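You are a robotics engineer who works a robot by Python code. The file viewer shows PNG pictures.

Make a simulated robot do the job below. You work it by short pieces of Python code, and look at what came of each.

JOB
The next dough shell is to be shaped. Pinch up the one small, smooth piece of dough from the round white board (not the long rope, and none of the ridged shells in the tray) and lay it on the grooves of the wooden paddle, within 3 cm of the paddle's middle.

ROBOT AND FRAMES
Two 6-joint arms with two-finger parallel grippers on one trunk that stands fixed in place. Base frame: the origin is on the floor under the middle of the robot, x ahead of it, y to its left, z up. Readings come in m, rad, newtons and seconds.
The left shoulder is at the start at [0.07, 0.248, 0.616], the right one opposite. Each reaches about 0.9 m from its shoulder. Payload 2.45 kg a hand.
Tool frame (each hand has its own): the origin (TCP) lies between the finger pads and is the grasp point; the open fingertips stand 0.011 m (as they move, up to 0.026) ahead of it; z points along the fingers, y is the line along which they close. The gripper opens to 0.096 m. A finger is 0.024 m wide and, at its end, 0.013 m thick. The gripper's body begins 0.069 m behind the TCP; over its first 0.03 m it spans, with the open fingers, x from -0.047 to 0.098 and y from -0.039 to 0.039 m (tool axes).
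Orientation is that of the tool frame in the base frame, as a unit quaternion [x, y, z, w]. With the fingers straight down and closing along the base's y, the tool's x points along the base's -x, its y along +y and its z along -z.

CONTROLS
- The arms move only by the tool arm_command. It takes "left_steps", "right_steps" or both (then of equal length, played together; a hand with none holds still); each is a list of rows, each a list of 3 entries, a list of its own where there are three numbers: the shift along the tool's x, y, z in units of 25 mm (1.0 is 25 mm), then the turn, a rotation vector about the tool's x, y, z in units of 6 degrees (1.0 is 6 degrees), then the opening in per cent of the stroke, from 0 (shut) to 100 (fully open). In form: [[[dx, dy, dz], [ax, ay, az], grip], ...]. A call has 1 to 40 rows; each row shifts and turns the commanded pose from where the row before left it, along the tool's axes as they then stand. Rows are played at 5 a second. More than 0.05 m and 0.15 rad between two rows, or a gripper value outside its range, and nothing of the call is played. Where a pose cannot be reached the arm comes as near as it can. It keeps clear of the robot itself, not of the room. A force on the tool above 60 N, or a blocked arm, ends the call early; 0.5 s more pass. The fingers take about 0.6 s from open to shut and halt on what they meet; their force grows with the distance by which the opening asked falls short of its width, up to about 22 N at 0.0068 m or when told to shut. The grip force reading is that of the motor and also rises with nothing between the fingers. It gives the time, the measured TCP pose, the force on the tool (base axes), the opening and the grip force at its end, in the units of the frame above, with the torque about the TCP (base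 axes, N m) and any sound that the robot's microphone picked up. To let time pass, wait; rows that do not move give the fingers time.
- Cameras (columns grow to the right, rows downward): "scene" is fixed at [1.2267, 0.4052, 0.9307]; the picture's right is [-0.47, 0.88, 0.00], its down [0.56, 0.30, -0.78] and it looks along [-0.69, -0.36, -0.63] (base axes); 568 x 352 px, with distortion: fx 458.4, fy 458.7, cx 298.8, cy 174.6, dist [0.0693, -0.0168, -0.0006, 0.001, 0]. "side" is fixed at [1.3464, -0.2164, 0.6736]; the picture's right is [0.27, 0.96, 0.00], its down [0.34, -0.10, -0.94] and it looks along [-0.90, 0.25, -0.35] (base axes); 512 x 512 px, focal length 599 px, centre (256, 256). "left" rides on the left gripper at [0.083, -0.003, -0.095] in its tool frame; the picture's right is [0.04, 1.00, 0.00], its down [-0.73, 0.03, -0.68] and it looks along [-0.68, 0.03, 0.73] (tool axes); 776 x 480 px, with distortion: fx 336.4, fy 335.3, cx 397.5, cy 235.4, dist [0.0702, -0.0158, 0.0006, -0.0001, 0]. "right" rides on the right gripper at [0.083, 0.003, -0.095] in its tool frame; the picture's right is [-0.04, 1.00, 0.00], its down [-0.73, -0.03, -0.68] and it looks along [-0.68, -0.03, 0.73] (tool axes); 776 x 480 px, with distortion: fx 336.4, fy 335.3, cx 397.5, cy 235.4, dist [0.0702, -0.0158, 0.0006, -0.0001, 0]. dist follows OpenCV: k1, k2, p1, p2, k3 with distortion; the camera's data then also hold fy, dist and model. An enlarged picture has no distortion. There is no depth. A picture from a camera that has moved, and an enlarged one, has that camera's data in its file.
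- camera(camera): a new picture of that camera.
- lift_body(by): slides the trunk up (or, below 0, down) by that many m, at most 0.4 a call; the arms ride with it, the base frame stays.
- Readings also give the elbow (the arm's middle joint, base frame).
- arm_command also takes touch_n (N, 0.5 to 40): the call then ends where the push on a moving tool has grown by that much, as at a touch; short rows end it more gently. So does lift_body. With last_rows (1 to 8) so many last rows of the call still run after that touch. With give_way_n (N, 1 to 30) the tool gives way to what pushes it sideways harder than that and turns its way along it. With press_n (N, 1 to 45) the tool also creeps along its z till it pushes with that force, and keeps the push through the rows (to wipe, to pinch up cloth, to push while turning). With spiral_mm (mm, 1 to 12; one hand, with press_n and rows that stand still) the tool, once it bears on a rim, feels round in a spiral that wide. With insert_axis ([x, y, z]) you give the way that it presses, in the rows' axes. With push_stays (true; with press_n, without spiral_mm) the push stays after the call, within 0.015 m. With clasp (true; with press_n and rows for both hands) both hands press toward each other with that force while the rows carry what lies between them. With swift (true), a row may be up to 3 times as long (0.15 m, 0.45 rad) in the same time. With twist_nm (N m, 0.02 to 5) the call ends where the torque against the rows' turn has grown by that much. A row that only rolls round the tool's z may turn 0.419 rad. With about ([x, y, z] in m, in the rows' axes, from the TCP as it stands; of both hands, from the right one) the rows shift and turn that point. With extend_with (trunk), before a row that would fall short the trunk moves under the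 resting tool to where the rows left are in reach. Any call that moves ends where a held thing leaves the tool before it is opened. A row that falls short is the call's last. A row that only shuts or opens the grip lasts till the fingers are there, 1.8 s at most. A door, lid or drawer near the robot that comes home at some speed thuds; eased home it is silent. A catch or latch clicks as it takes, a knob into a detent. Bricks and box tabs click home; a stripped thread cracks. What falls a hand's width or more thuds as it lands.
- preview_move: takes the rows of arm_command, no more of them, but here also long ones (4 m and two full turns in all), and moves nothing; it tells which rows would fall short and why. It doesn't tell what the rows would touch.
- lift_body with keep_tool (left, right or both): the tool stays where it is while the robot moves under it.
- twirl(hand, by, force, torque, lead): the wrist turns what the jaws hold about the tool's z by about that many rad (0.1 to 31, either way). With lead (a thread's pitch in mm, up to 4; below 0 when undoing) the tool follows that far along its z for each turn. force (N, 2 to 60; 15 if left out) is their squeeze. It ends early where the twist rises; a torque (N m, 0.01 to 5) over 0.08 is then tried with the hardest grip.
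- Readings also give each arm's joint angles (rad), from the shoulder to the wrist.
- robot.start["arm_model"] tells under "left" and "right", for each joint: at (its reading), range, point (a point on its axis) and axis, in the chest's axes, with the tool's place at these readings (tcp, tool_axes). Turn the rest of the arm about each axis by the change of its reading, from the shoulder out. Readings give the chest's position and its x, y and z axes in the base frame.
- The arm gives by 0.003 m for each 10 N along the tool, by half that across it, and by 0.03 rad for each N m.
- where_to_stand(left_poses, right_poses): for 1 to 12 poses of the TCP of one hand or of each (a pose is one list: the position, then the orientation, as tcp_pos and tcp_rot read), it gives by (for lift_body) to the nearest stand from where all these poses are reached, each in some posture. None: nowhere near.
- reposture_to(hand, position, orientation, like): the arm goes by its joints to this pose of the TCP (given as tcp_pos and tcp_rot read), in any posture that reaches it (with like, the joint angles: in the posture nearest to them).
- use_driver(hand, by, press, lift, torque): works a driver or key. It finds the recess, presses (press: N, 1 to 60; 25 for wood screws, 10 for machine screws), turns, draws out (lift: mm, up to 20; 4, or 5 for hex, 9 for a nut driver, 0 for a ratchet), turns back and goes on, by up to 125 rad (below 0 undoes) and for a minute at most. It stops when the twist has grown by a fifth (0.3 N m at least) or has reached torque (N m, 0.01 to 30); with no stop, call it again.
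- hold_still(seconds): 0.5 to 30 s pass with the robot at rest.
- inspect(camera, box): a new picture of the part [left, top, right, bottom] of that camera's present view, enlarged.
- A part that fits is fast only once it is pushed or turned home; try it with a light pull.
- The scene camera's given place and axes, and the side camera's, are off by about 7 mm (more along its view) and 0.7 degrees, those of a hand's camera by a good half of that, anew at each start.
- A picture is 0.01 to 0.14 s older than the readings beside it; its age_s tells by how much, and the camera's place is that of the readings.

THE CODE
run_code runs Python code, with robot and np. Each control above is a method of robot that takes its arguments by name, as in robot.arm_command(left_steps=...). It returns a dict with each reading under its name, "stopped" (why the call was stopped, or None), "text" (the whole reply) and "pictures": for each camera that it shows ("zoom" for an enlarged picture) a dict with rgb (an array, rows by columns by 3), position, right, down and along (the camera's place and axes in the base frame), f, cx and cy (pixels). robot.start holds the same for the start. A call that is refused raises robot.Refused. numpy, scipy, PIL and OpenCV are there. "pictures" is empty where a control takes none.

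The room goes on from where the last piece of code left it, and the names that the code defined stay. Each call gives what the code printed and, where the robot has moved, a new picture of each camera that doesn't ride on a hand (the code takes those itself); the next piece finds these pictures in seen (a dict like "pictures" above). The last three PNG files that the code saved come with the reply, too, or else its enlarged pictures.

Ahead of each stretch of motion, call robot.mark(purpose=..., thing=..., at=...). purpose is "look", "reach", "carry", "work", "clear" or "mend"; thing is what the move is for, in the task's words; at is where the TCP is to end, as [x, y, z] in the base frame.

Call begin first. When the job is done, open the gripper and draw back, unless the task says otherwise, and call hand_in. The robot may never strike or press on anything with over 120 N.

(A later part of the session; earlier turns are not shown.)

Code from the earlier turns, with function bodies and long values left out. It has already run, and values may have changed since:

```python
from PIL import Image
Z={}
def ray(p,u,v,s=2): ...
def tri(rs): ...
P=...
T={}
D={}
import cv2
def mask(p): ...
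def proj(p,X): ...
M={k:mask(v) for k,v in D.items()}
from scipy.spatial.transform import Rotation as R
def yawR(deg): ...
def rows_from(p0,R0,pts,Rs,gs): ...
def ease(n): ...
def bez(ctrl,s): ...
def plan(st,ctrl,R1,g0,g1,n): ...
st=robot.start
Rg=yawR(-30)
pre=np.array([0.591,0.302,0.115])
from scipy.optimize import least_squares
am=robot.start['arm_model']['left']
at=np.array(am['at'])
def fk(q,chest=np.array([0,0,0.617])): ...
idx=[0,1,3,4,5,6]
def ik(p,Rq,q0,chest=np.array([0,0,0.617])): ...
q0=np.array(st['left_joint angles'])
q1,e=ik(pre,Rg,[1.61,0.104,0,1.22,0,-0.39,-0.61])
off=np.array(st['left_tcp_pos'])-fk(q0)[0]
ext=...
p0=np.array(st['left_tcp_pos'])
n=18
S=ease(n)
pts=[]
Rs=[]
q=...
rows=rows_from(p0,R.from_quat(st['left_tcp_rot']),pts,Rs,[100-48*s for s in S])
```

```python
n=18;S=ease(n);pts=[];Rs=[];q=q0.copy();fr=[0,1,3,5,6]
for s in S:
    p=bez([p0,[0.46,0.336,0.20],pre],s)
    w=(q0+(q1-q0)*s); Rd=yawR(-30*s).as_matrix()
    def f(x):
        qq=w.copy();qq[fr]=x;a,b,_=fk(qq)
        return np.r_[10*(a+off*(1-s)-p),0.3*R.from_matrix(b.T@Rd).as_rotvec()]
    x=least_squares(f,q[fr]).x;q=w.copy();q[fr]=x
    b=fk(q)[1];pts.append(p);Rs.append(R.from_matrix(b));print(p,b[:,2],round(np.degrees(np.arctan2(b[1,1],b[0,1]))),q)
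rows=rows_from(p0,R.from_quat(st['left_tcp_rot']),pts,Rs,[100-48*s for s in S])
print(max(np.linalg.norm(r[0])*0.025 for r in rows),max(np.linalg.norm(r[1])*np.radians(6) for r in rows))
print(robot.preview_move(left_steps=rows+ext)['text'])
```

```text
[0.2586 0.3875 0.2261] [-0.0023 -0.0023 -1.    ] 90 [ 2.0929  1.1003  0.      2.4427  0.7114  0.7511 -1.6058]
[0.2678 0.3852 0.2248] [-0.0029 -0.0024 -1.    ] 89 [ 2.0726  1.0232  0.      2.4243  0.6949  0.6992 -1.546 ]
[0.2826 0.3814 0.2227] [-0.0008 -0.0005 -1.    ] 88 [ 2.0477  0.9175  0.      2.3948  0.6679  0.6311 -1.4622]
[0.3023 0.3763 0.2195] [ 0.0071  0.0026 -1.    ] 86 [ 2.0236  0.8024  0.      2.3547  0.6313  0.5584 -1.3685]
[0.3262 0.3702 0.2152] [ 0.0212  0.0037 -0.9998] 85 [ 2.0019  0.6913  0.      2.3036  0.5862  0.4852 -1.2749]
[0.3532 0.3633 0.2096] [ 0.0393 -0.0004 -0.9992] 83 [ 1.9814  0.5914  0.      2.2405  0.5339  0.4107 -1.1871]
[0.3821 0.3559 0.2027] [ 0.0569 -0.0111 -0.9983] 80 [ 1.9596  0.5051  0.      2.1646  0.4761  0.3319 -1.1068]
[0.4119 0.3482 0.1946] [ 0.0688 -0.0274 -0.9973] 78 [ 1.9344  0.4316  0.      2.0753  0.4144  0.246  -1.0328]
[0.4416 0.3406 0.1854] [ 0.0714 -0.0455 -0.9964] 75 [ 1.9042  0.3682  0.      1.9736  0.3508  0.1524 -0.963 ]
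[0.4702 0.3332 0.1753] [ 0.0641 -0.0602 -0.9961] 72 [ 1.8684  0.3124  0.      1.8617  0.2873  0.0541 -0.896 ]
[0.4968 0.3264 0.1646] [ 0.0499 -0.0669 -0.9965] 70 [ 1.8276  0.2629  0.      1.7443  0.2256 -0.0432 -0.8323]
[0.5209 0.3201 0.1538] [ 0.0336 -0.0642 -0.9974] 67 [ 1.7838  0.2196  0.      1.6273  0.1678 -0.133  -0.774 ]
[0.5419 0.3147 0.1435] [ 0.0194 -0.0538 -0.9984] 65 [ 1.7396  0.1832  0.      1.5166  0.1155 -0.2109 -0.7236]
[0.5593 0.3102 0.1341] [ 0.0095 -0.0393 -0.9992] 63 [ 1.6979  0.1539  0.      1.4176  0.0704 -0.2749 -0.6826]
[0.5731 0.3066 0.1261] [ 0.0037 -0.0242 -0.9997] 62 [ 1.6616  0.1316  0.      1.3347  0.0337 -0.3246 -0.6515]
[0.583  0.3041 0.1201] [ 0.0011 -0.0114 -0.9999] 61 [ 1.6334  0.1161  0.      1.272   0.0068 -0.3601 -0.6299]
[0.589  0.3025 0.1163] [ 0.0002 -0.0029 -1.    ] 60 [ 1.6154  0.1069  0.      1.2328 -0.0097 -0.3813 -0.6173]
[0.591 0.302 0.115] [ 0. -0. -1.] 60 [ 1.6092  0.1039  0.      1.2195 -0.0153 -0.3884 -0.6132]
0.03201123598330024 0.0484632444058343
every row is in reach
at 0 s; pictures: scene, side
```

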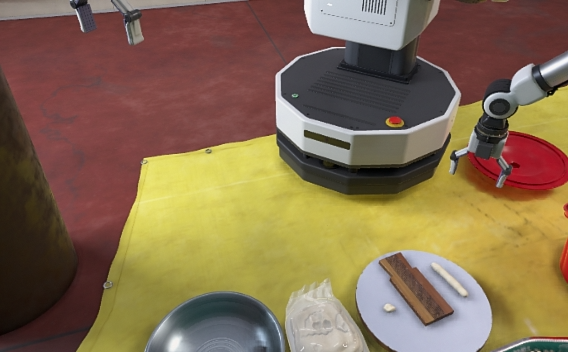

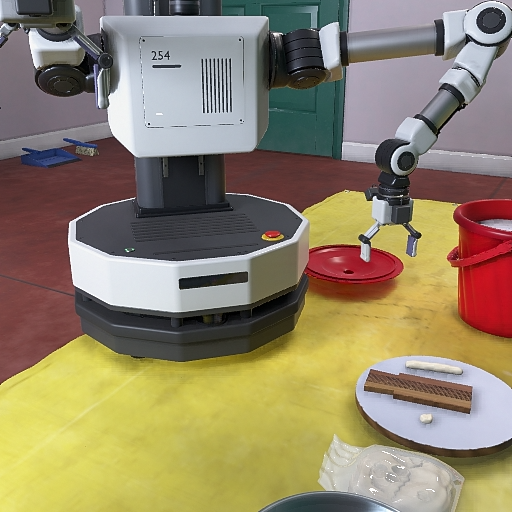

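```python
Z0=dict(Z); D0=dict(D)
robot.mark(purpose='reach',thing='small smooth piece of dough',at=[float(x) for x in pre])
st=robot.arm_command(left_steps=rows)
print(st['text'])
L1=robot.camera(camera='left')['pictures']['left']
print({a:b for a,b in L1.items() if a!='rgb'})
Image.fromarray(L1['rgb']).resize((1552,960),Image.LANCZOS).save('l1.png')
```

```text
time: 4.7
left_tcp_pos: [0.591, 0.3025, 0.1135]
left_tcp_rot: [0.259, 0.966, 0.001, 0.0]
left_contact_force: [0.7, -0.2, -0.1]
left_moment: [0.0, -0.01, 0.01]
left_opening: 0.05
left_grip_force: 0.1
left_joint angles: [1.593, 0.106, 0.0, 1.203, -0.002, -0.391, -0.628]
left_elbow: [0.4433, 0.2858, 0.5932]
right_tcp_pos: [0.6782, -0.2487, 0.6085]
right_tcp_rot: [0.0, 1.0, 0.001, 0.0]
right_contact_force: [-0.3, -0.7, -0.2]
right_moment: [0.01, 0.0, -0.01]
right_opening: 0.0961
right_grip_force: 0.1
right_joint angles: [2.318, -0.002, 0.0, 0.953, 0.0, -1.363, 0.002]
right_elbow: [0.3681, -0.2499, 0.8477]
left joints allow a turn about the tool's z of: [2.269, -3.665]
trunk travel left (down, up): [-0.1, 0.74]
chest position: [0.0004, -0.0005, 0.617]
chest axes: [[1.0, 0.0, 0.0001], [0.0, 1.0, 0.0023], [-0.0001, -0.0023, 1.0]]
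{'position': array([0.5179, 0.3407, 0.2089]), 'right': array([0.4639, 0.8859, 0.0012]), 'down': array([ 0.6494, -0.341 ,  0.6797]), 'along': array([ 0.6026, -0.3145, -0.7335]), 'f': 336.4, 'cx': 397.5, 'cy': 235.4, 'fy': 335.3, 'dist': array([ 0.0702, -0.0158,  0.0006, -0.0001,  0.    ]), 'model': 'radial', 'age_s': 0.041}
at 5 s; pictures: scene, side, l1.png
```

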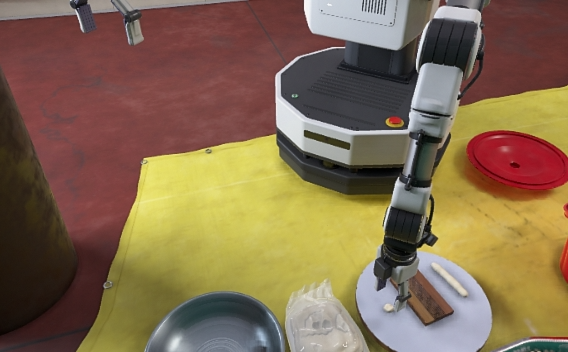

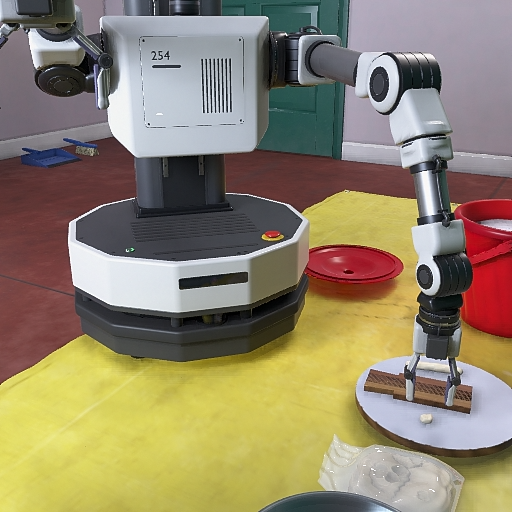

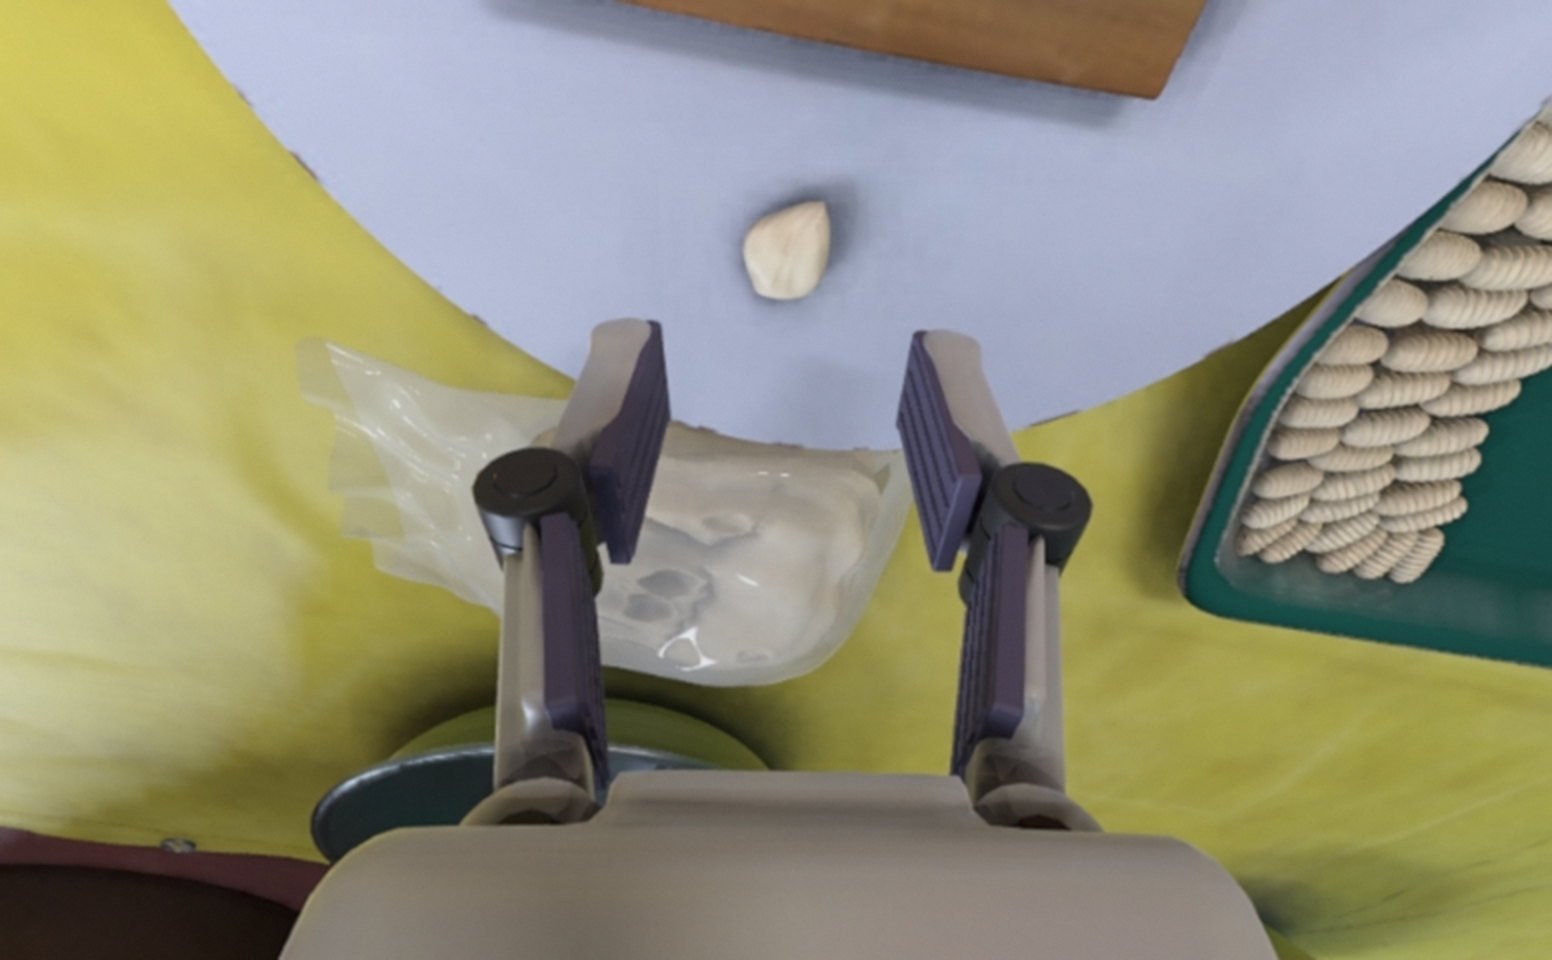

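```python
Z1={}
Z1['left']=robot.inspect(camera='left',box=[280,85,510,235])['pictures']['zoom']
Z1['side']=robot.inspect(camera='side',box=[392,362,472,442])['pictures']['zoom']
Z1['scene']=robot.inspect(camera='scene',box=[360,268,440,328])['pictures']['zoom']
for k,v in Z1.items():
    print(k,{a:(b if a!='rgb' else b.shape) for a,b in v.items() if a in('f','cx','cy','rgb')})
    im=Image.fromarray(v['rgb']); im=im.resize((im.width*2,im.height*2),Image.LANCZOS); im.save(k+'.png')
```

```text
left {'f': 1088.6, 'cx': 395.8, 'cy': 482.2, 'rgb': (481, 776, 3)}
side {'f': 3834.9, 'cx': -870.4, 'cy': -678.4, 'rgb': (512, 512, 3)}
scene {'f': 2703.5, 'cx': -307.4, 'cy': -545.8, 'rgb': (351, 568, 3)}
at 5 s; pictures: left.png, side.png, scene.png
```

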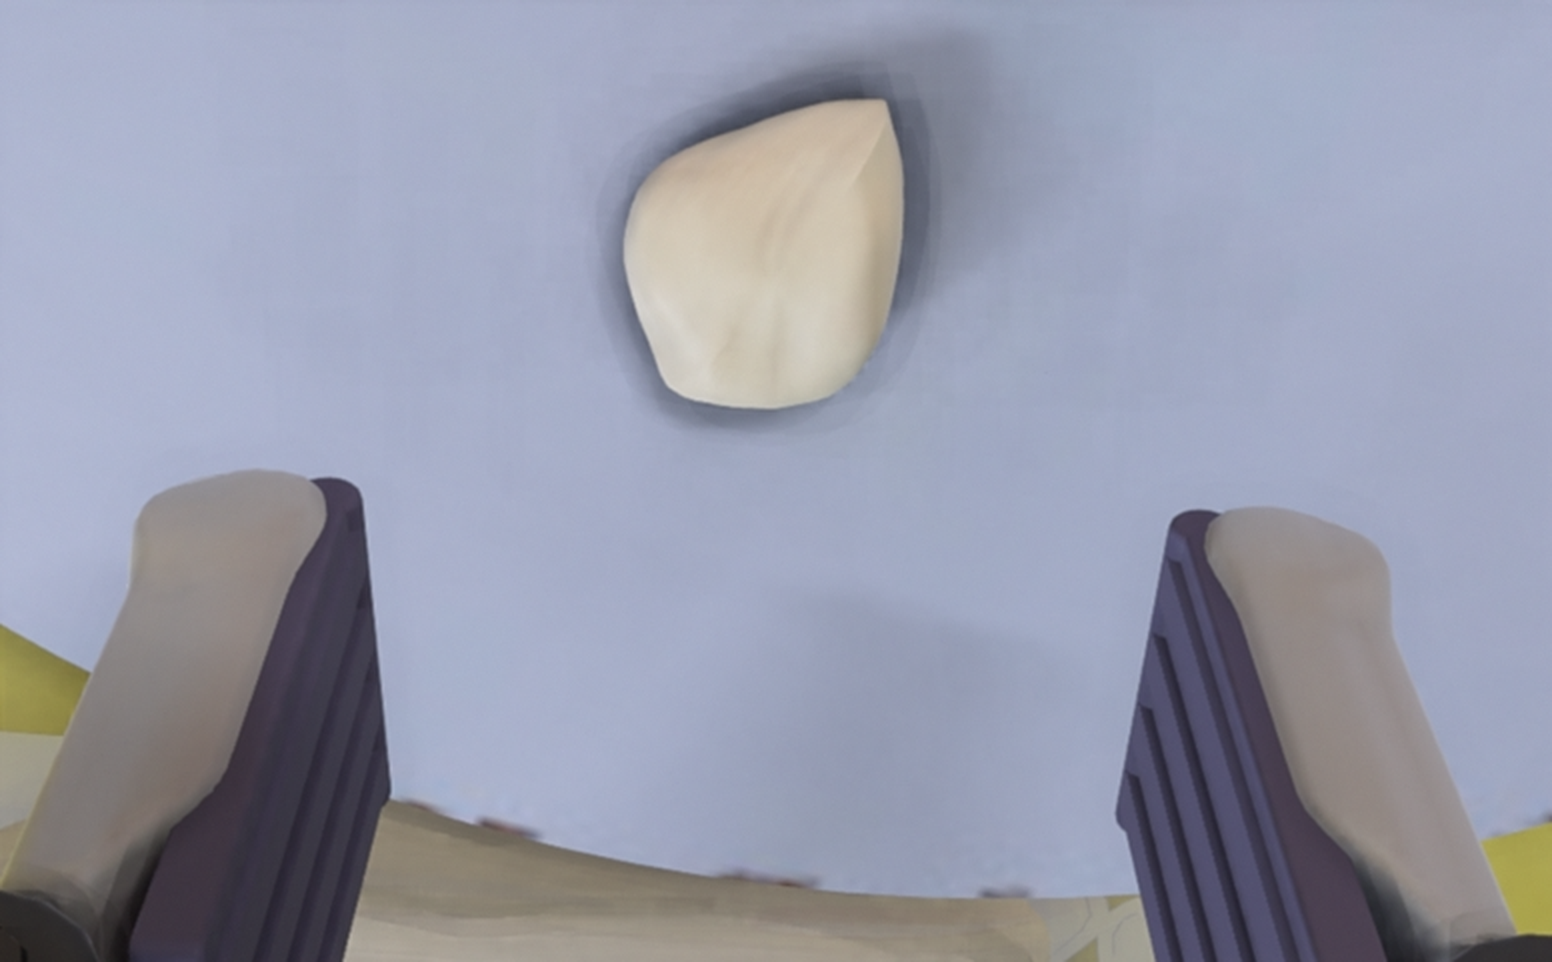

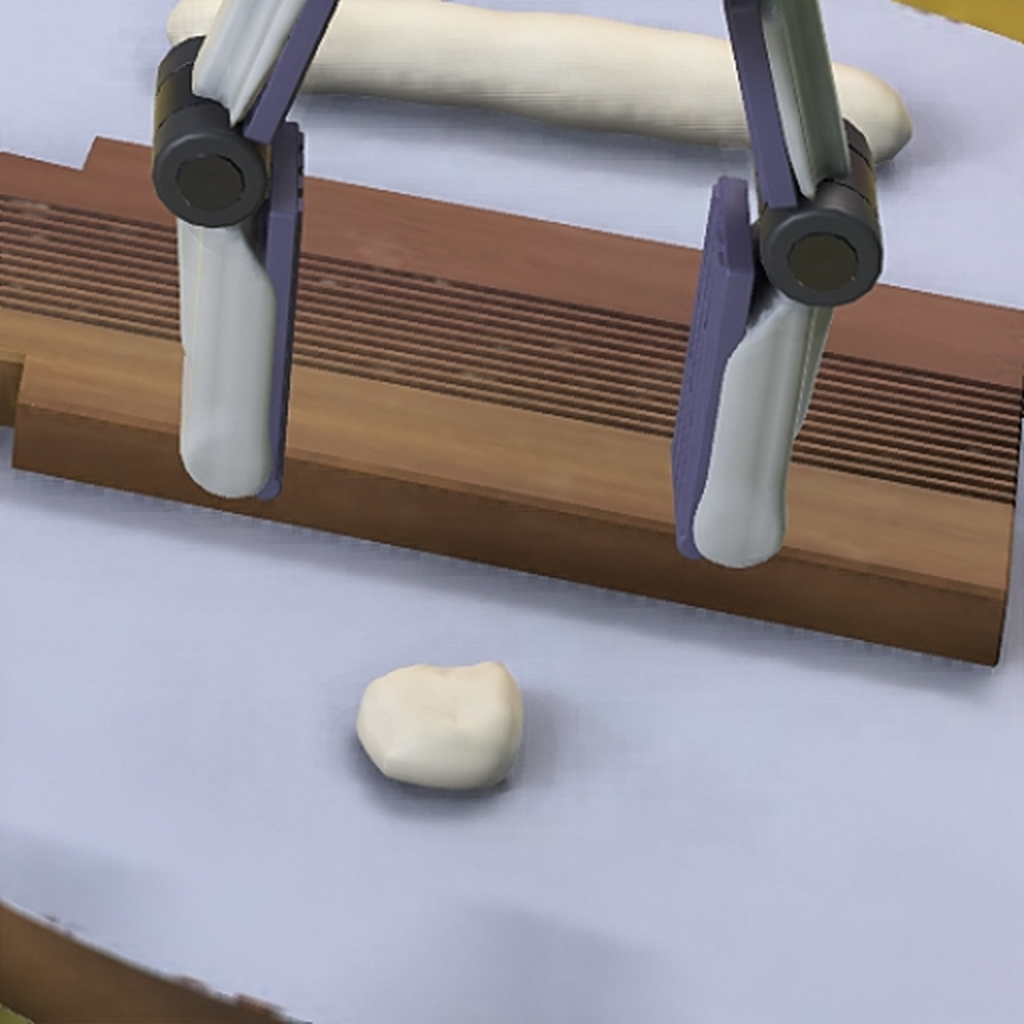

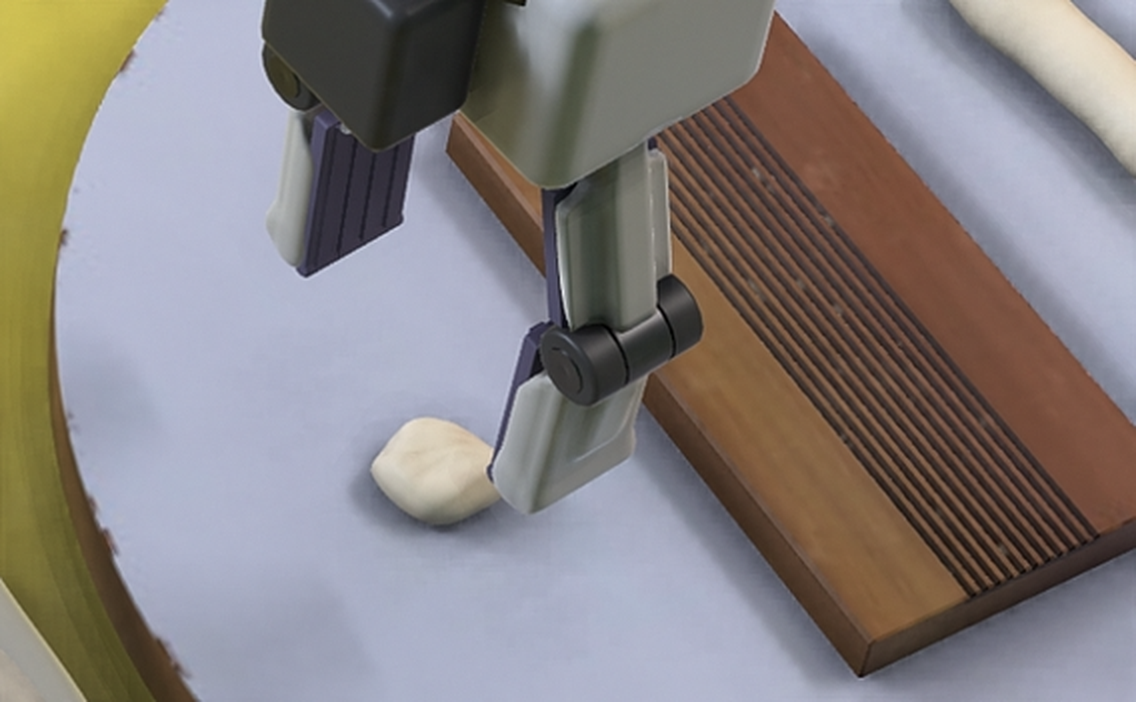

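```python
def undist(p,u,v,s=2):
    u=(u+0.5)/s-0.5; v=(v+0.5)/s-0.5
    if 'dist' in p:
        K=np.array([[p['f'],0,p['cx']],[0,p['fy'],p['cy']],[0,0,1]])
        return cv2.undistortPoints(np.array([[[u,v]]],float),K,np.array(p['dist']))[0,0]
    return np.array([(u-p['cx'])/p['f'],(v-p['cy'])/p['f']])
obs=[]
for n_,d in P.items():
    for k,uv in d.items():
        if n_=='dough': continue
        obs.append((n_,k,Z0[k],undist(Z0[k],*uv),1))
for k in D0: obs.append(('dough',k,D0[k],undist(D0[k],*M[k][1],s=1),0.4))
m1=mask(Z1['left']);print(m1[1])
im=Z1['left']['rgb'].astype(int); mm=((im[...,0]-im[...,2])>0); mm[215:]=0; ys,xs=np.nonzero(mm); print(xs.mean(),ys.mean())
obs.append(('dough','left',Z1['left'],undist(Z1['left'],xs.mean(),ys.mean(),s=1),0.3))
obs.append(('F','left',L1,undist(L1,1157,98),0.4))
fo=[((1,-1),'left',(358,485)),((-1,-1),'left',(390,797)),((1,1),'left',(1173,517)),((-1,1),'left',(1117,822)),
((-1,-1),'side',(280,497)),((-1,1),'side',(680,553)),((1,1),'side',(672,465)),
((-1,-1),'scene',(307,276)),((1,-1),'scene',(403,221)),((-1,1),'scene',(489,476))]
names=list(P);cams=['scene','side','left']
tp=np.array(st['left_tcp_pos']);tR=R.from_quat(st['left_tcp_rot'])
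def pr(p,c,X):
    B=np.array([p['right'],p['down'],p['along']])
    x=R.from_rotvec(c[3:]).apply(B@(X-p['position'])-c[:3]);return x[:2]/x[2]
def res(x):
    C={k:x[6*i:6*i+6] for i,k in enumerate(cams)};X={n_:x[18+3*i:21+3*i] for i,n_ in enumerate(names)};tz,hw,hy=x[-3:]
    r=[]
    for n_,k,p,uv,w in obs: r+=list((pr(p,C[k],X[n_])-uv)*w/0.0006)
    for (sx,sy),k,uv in fo:
        Xf=tp+tR.apply([sx*hw,sy*hy,tz]); r+=list((pr(Z1[k],C[k],Xf)-undist(Z1[k],*uv))/(0.003 if k=='left' else 0.0006))
    for k in cams:
        s=0.55 if k=='left' else 1
        r+=list(C[k][:3]/(0.005*s))+list(C[k][3:]/(0.008*s))
    r+=[(hw-0.0115)/0.001,(hy-0.025)/0.0005]
    zs=[X[n_][2] for n_ in 'ABCDEF']; r+=list((np.array(zs)-np.mean(zs))/0.0005)
    r+=[(X['Fb'][2]-X['Eb'][2])/0.0005]
    return np.array(r)
x0=np.r_[np.zeros(18),np.concatenate([T[n_] for n_ in names]),0.023,0.012,0.025]
s=least_squares(res,x0);x=s.x
cov=np.linalg.inv(s.jac.T@s.jac);sd=np.sqrt(np.diag(cov))
print(s.cost);CC={k:x[6*i:6*i+6] for i,k in enumerate(cams)};print(CC)
XX={}
for i,n_ in enumerate(names): XX[n_]=x[18+3*i:21+3*i];print(n_,XX[n_],sd[18+3*i:21+3*i])
print('tip',x[-3:],sd[-3:])
print('dough in tool',tR.inv().apply(XX['dough']-tp))
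```

```text
(np.float64(385.0741017533774), np.float64(126.9370508766887))
385.1453081232493 126.81880252100841
12.99595080095898
{'scene': array([ 0.0003,  0.0004,  0.0029,  0.002 , -0.011 ,  0.0023]), 'side': array([ 0.0034, -0.0028,  0.0047, -0.0014,  0.0015, -0.0002]), 'left': array([ 0.0012,  0.0005, -0.0001, -0.0031, -0.0055, -0.0005])}
A [0.4208 0.2791 0.0537] [0.0005 0.0005 0.0028]
B [0.4717 0.2415 0.0537] [0.0006 0.0005 0.0028]
C [0.4487 0.3268 0.0537] [0.0005 0.0004 0.0028]
D [0.5091 0.2818 0.0535] [0.0005 0.0004 0.0028]
E [0.5283 0.4337 0.0537] [0.0007 0.0005 0.0028]
F [0.5884 0.3894 0.0538] [0.0004 0.0005 0.0028]
Fb [0.5885 0.3894 0.0428] [0.0008 0.0006 0.0028]
Eb [0.5278 0.4338 0.0426] [0.0008 0.0005 0.0028]
dough [0.5843 0.3066 0.0469] [0.0005 0.0004 0.0029]
tip [0.0228 0.0119 0.0253] [0.0026 0.0002 0.0002]
dough in tool [0.0078 0.0001 0.0666]
at 5 s; pictures: none, as the robot has not moved
```

```python
g=np.array([0.5843,0.3066,0.0695])
robot.mark(purpose='reach',thing='small smooth piece of dough',at=[float(v) for v in g])
rows=plan(st,[[0.5843,0.3066,0.098],g],Rg,52,40,8)
st=robot.arm_command(left_steps=rows,touch_n=4)
print(st['stopped']);print({k:v for k,v in st.items() if k.startswith('left')})
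Z2={}
Z2['left']=robot.inspect(camera='left',box=[290,130,500,270])['pictures']['zoom']
Z2['side']=robot.inspect(camera='side',box=[396,385,456,445])['pictures']['zoom']
Z2['scene']=robot.inspect(camera='scene',box=[360,278,425,328])['pictures']['zoom']
for k,v in Z2.items():
    im=Image.fromarray(v['rgb']); im=im.resize((im.width*2,im.height*2),Image.LANCZOS); im.save(k+'.png')
```

```text
None
{'left_tcp_pos': [0.585, 0.3072, 0.0697], 'left_tcp_rot': [0.258, 0.966, -0.001, 0.001], 'left_contact_force': [-0.3, -0.1, 0.9], 'left_moment': [-0.05, -0.03, 0.01], 'left_opening': 0.0391, 'left_grip_force': 0.1, 'left_joint angles': [1.477, 0.108, 0.0, 1.086, 0.04, -0.391, -0.668], 'left_elbow': [0.4417, 0.2884, 0.5507], "left joints allow a turn about the tool's z of": [2.269, -3.665]}
at 7 s; pictures: scene, side, left.png, side.png, scene.png
```

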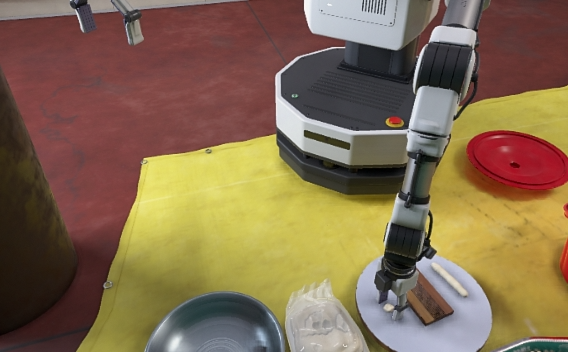

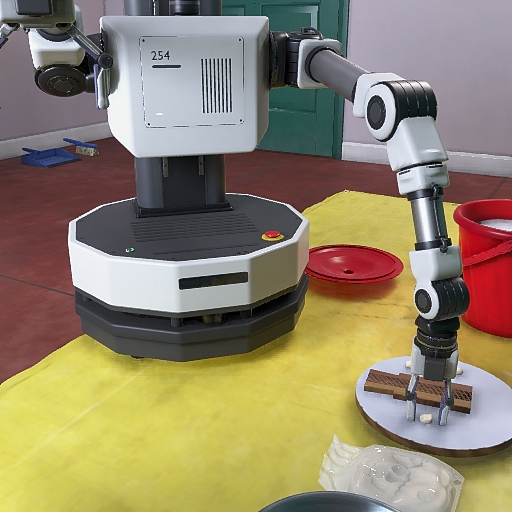

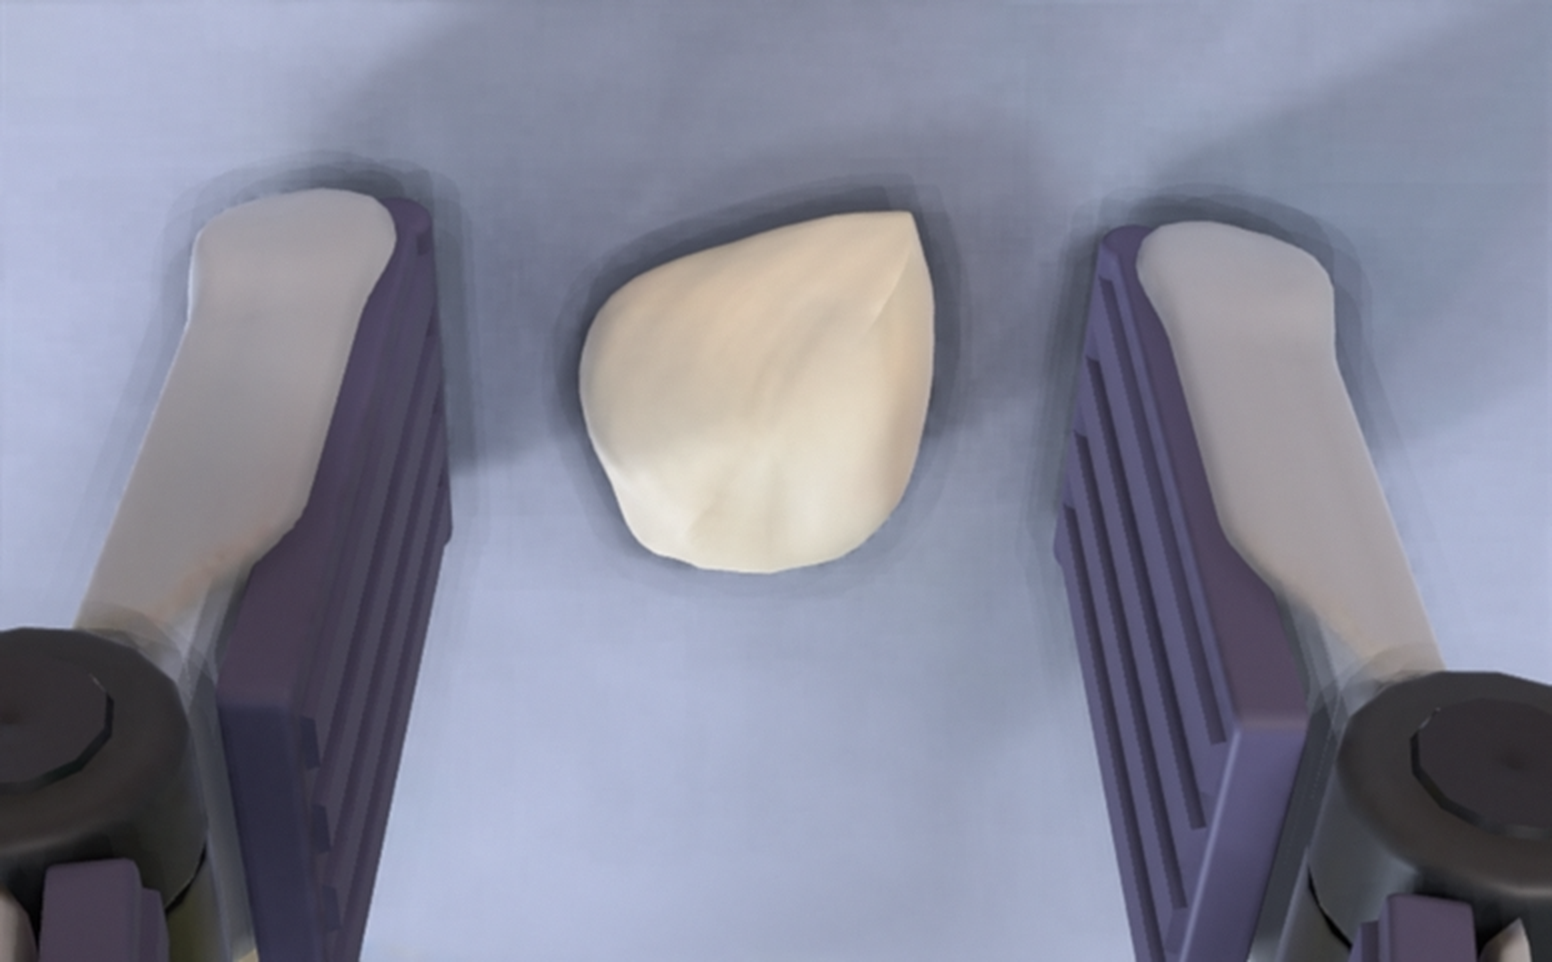

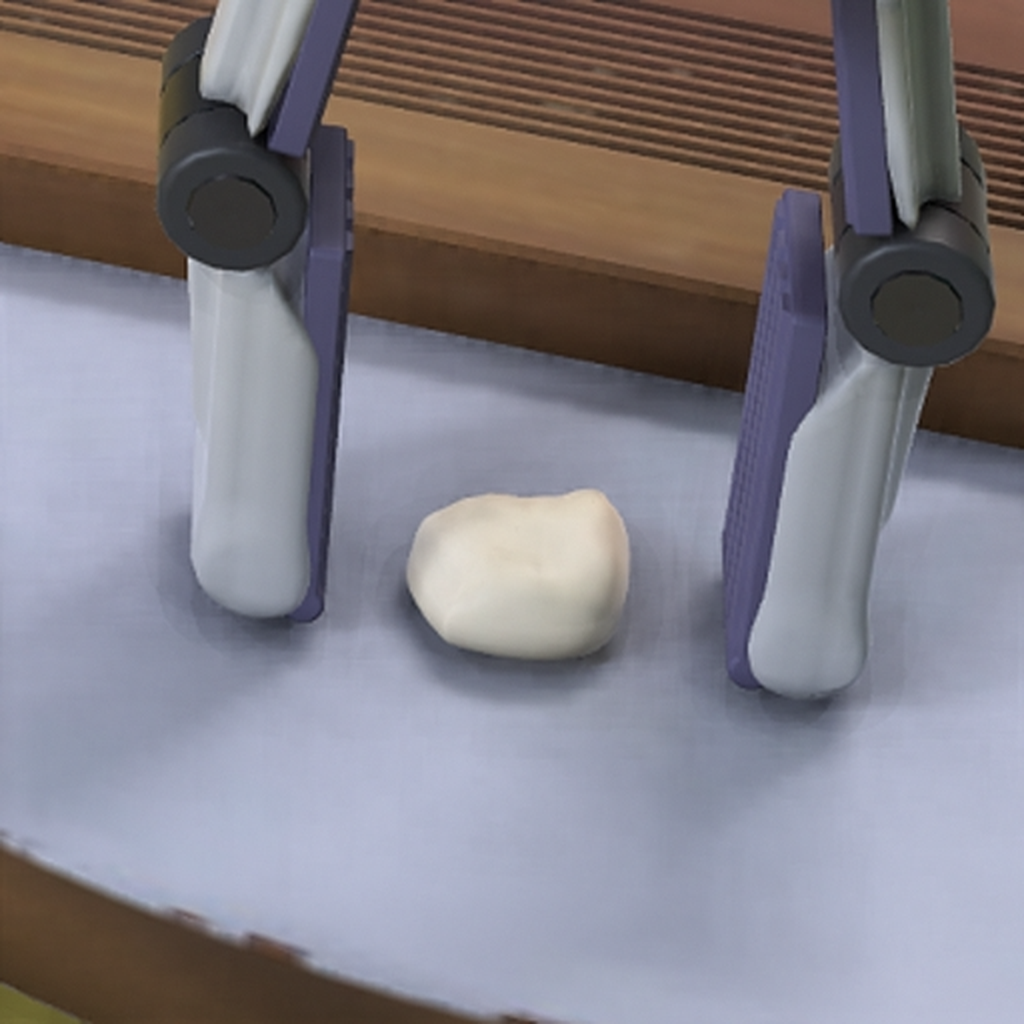

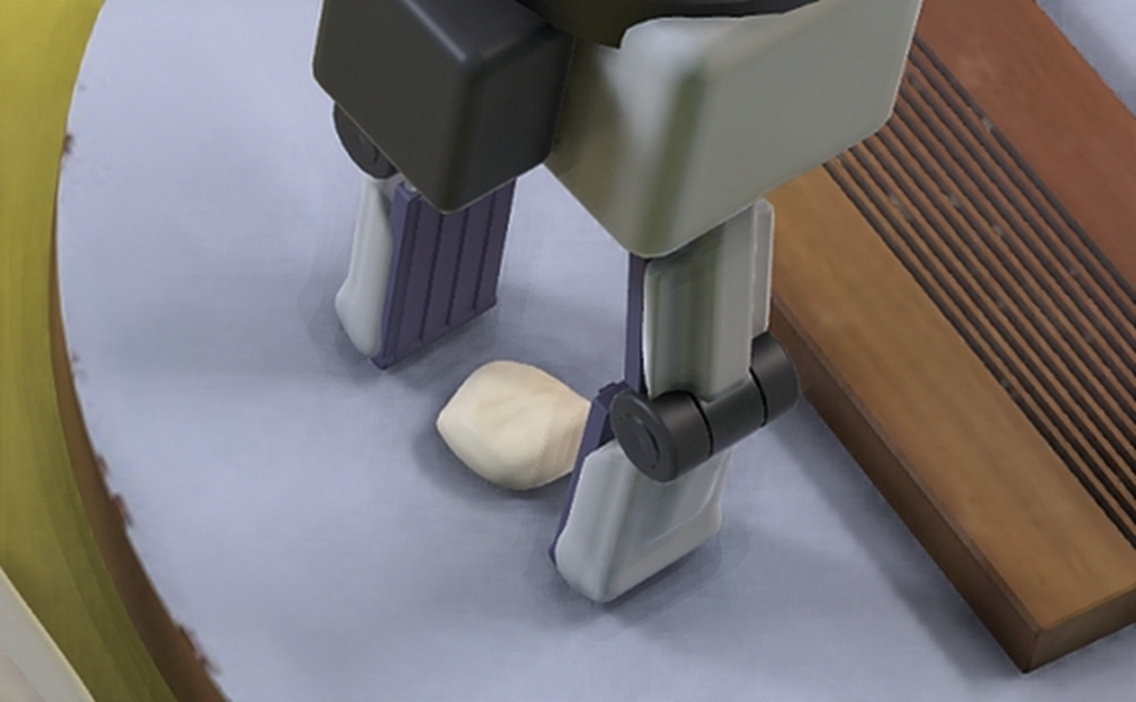

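```python
robot.mark(purpose='reach',thing='small smooth piece of dough',at=[0.585,0.307,0.0687])
st=robot.arm_command(left_steps=[[[0,0,0.02],[0,0,0],32],[[0,0,0.02],[0,0,0],25],[[0,0,0],[0,0,0],20],[[0,0,0],[0,0,0],20]])
print(st['stopped']);print({k:v for k,v in st.items() if k.startswith('left')})
def look(boxes):
    out={}
    for k,b in boxes.items():
        out[k]=robot.inspect(camera=k,box=b)['pictures']['zoom']
        Image.fromarray(out[k]['rgb']).save(k+'.png')
    return out
Z3=look(dict(left=[290,130,500,270],side=[396,385,456,445]))
```

```text
None
{'left_tcp_pos': [0.5848, 0.307, 0.0696], 'left_tcp_rot': [0.258, 0.966, 0.0, 0.0], 'left_contact_force': [-0.4, -0.3, -0.8], 'left_mean force': [0.07, 0.24, 0.04], 'left_moment': [-0.02, -0.03, -0.01], 'left_opening': 0.0192, 'left_grip_force': 0.2, 'left_joint angles': [1.477, 0.108, 0.0, 1.087, 0.033, -0.389, -0.661], 'left_elbow': [0.4409, 0.2877, 0.5475], "left joints allow a turn about the tool's z of": [2.269, -3.665]}
at 8 s; pictures: scene, side, left.png, side.png
```

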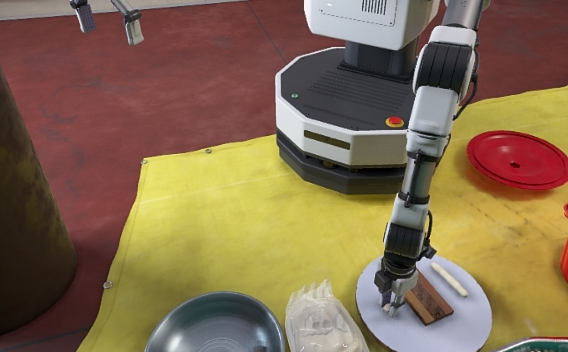

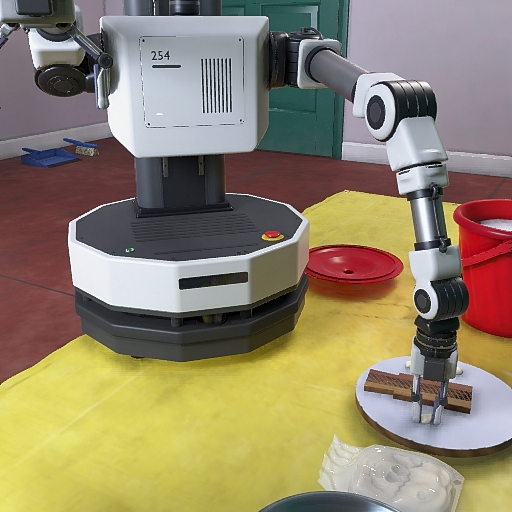

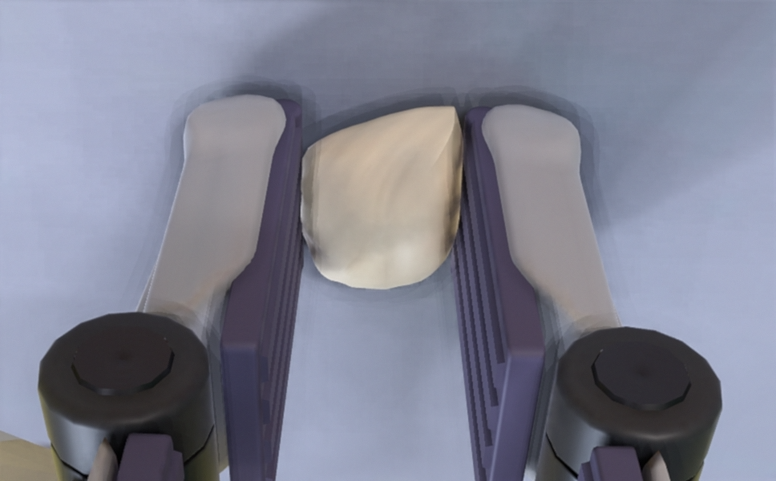

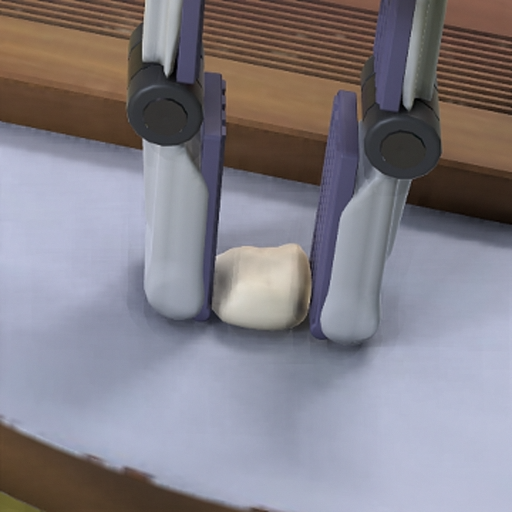

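```python
st=robot.arm_command(left_steps=[[[0,0,0],[0,0,0],16.6]])
print(st['stopped']);print({k:v for k,v in st.items() if k.startswith('left')})
Z3=look(dict(left=[290,130,500,270],side=[396,385,456,445]))
```

```text
None
{'left_tcp_pos': [0.5853, 0.3069, 0.0697], 'left_tcp_rot': [0.259, 0.966, 0.001, 0.001], 'left_contact_force': [0.1, 0.4, -0.1], 'left_mean force': [0.07, -0.02, 0.1], 'left_moment': [0.01, -0.01, -0.02], 'left_opening': 0.0143, 'left_grip_force': 0.3, 'left_joint angles': [1.475, 0.106, 0.0, 1.086, 0.03, -0.389, -0.658], 'left_elbow': [0.4417, 0.287, 0.549], "left joints allow a turn about the tool's z of": [2.269, -3.665]}
at 9 s; pictures: scene, side, left.png, side.png
```

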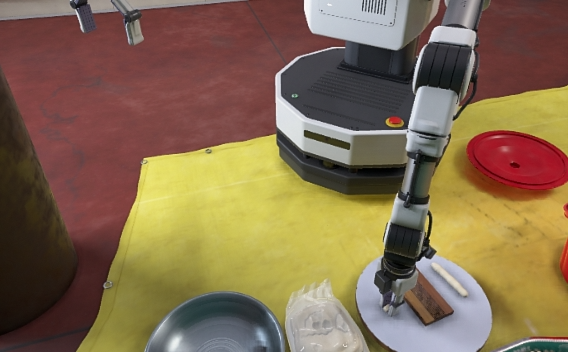

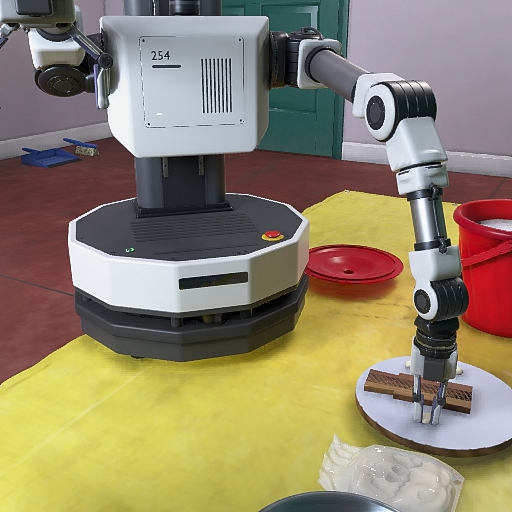

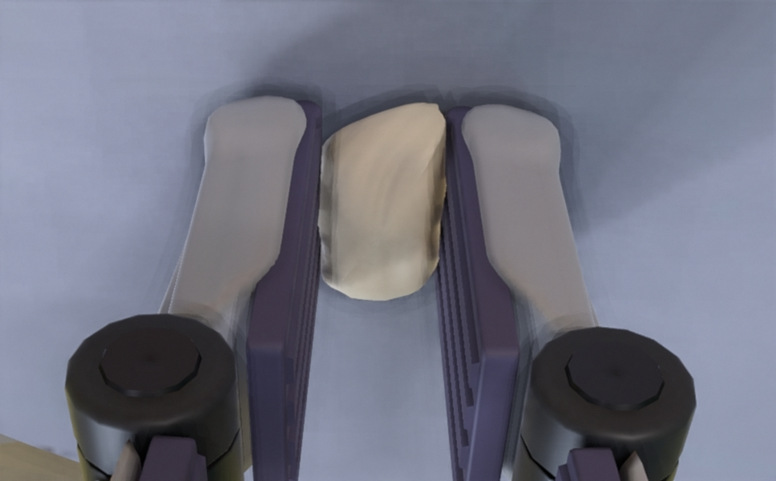

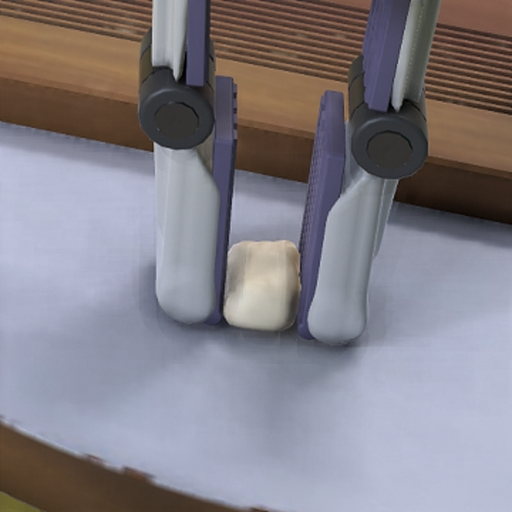

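```python
mid=(XX['A']+XX['B']+XX['E']+XX['F'])/4; print(mid)
tgt=np.array([0.5035,0.3378,0.0807])
hov=tgt+[0,0,0.010]
p0=np.array(st['left_tcp_pos'])
ctrl=[p0+[0,0,0.05],hov+[0,0,0.035],hov]
q=np.array(st['left_joint angles'])
for s_ in ease(14):
    p=bez([p0]+ctrl,s_);q,e=ik(p,Rg,q);print(p,q)
print(ik(tgt,Rg,q))
rows=plan(st,ctrl,Rg,16.6,16.6,14)
pv=robot.preview_move(left_steps=rows)['text'];print(pv)
```

```text
[0.5023 0.3359 0.0537]
[0.5853 0.3069 0.0716] [ 1.4938  0.1073  0.      1.1074  0.0171 -0.3857 -0.6463]
[0.5847 0.3071 0.0768] [ 1.5099  0.1088  0.      1.1287  0.0129 -0.3805 -0.6441]
[0.5826 0.3079 0.0845] [ 1.5351  0.1124  0.      1.1654  0.0061 -0.3688 -0.6415]
[0.5777 0.3098 0.0933] [ 1.5664  0.1191  0.      1.2174 -0.0038 -0.3479 -0.6391]
[0.5693 0.3129 0.1017] [ 1.5997  0.13    0.      1.2814 -0.0178 -0.317  -0.6365]
[0.5578 0.3173 0.1082] [ 1.6302  0.1448  0.      1.3506 -0.0377 -0.278  -0.6318]
[0.5444 0.3223 0.1121] [ 1.6533  0.1624  0.      1.4164 -0.0648 -0.235  -0.6224]
[0.531  0.3274 0.1128] [ 1.6662  0.1804  0.      1.4707 -0.098  -0.1936 -0.6069]
[0.5195 0.3318 0.1105] [ 1.6684  0.1957  0.      1.5077 -0.131  -0.1589 -0.5889]
[0.5111 0.3349 0.1061] [ 1.6618  0.206   0.      1.5263 -0.1528 -0.1339 -0.5773]
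[0.5062 0.3368 0.1007] [ 1.6501  0.211   0.      1.5292 -0.1545 -0.1192 -0.5805]
[0.5041 0.3376 0.0956] [ 1.6374  0.212   0.      1.5229 -0.1401 -0.1128 -0.5959]
[0.5035 0.3378 0.092 ] [ 1.6279  0.2113  0.      1.5149 -0.1236 -0.1112 -0.6117]
[0.5035 0.3378 0.0907] [ 1.6244  0.2108  0.      1.5115 -0.1167 -0.1112 -0.618 ]
(array([ 1.597 ,  0.2065,  0.    ,  1.4832, -0.0634, -0.1121, -0.667 ]), np.float64(4.500622242863849e-13))
every row is in reach
at 9 s; pictures: scene, side
```

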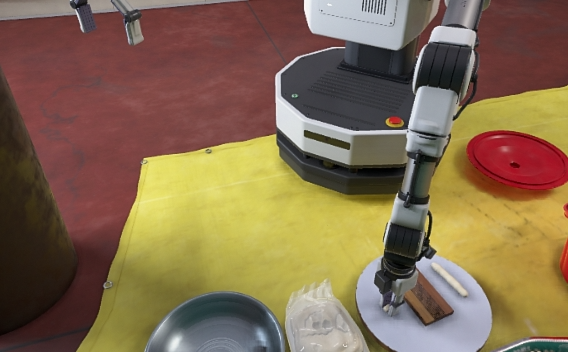

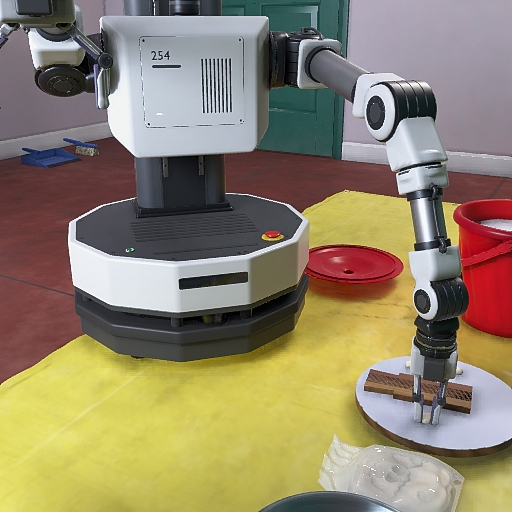

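```python
robot.mark(purpose='carry',thing='small smooth piece of dough',at=[float(v) for v in tgt])
st=robot.arm_command(left_steps=rows)
print(st['stopped']);print({k:v for k,v in st.items() if k.startswith('left')})
Z4=look(dict(left=[230,90,560,300],side=[385,355,460,430],scene=[370,250,460,325]))
```

```text
None
{'left_tcp_pos': [0.5039, 0.3377, 0.0918], 'left_tcp_rot': [0.259, 0.966, -0.001, -0.002], 'left_contact_force': [-0.3, -0.4, 0.7], 'left_moment': [-0.02, 0.03, 0.01], 'left_opening': 0.0143, 'left_grip_force': 0.1, 'left_joint angles': [1.616, 0.213, 0.0, 1.499, -0.059, -0.12, -0.677], 'left_elbow': [0.4396, 0.3266, 0.6016], "left joints allow a turn about the tool's z of": [2.269, -3.665]}
at 12 s; pictures: scene, side, left.png, side.png, scene.png
```

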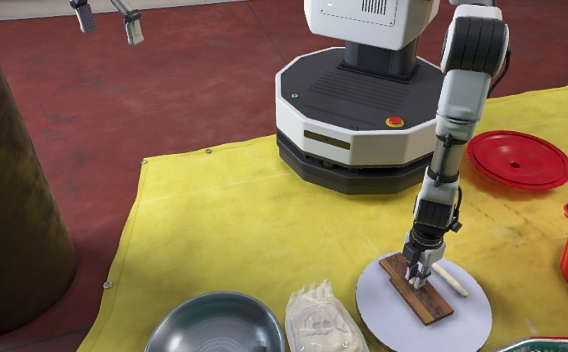

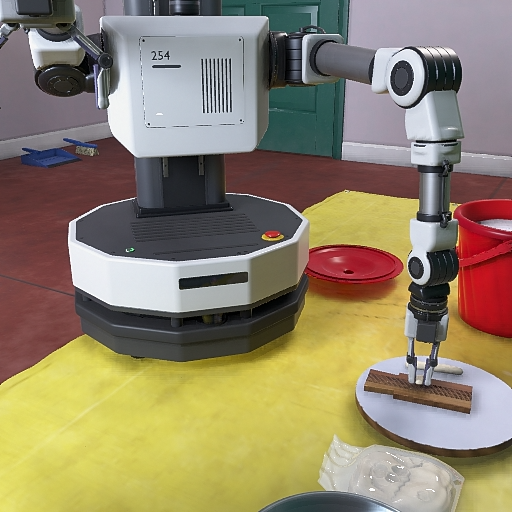

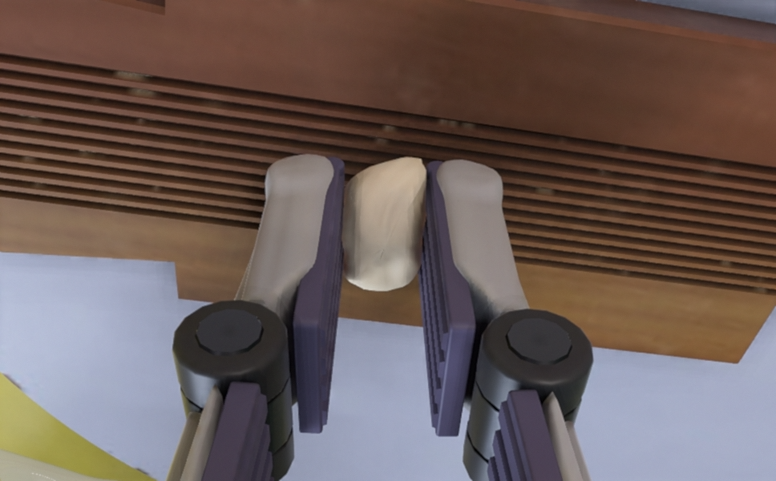

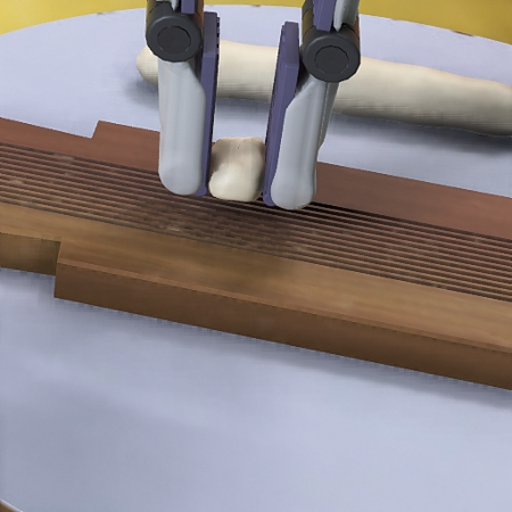

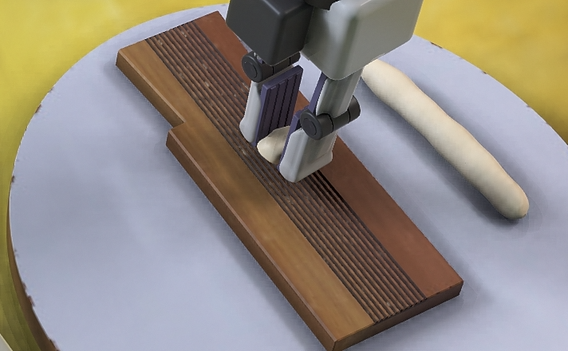

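```python
def back(p,k,u,v,z,s=1):
    c=CC[k];B=np.array([p['right'],p['down'],p['along']])
    uv=undist(p,u,v,s);d=B.T@R.from_rotvec(c[3:]).inv().apply([uv[0],uv[1],1]);o=p['position']+B.T@c[:3]
    return o+d*(z-o[2])/d[2]
ax=(XX['E']+XX['F']-XX['A']-XX['B']);ax/=np.linalg.norm(ax);px=np.array([ax[1],-ax[0],0])
for uv in [(200,82),(600,145),(200,219),(600,273),(738,362),(178,298)]:
    X_=back(Z4['left'],'left',*uv,0.0537);print(uv,X_,round((X_-mid)@ax,4),round((X_-mid)@px,4))
tp=np.array(st['left_tcp_pos']);print((tp-mid)@ax,(tp-mid)@px)
```

```text
(200, 82) [0.4704 0.3168 0.0537] -0.0344 -0.0143
(600, 145) [0.5165 0.3776 0.0537] 0.0419 -0.0135
(200, 219) [0.4945 0.2986 0.0537] -0.0347 0.016
(600, 273) [0.5469 0.3681 0.0537] 0.0524 0.0166
(738, 362) [0.5893 0.3897 0.0537] 0.095 0.0379
(178, 298) [0.5095 0.281  0.0537] -0.0398 0.0385
0.0023518000771682 0.00023128034943217064
at 12 s; pictures: none, as the robot has not moved
```

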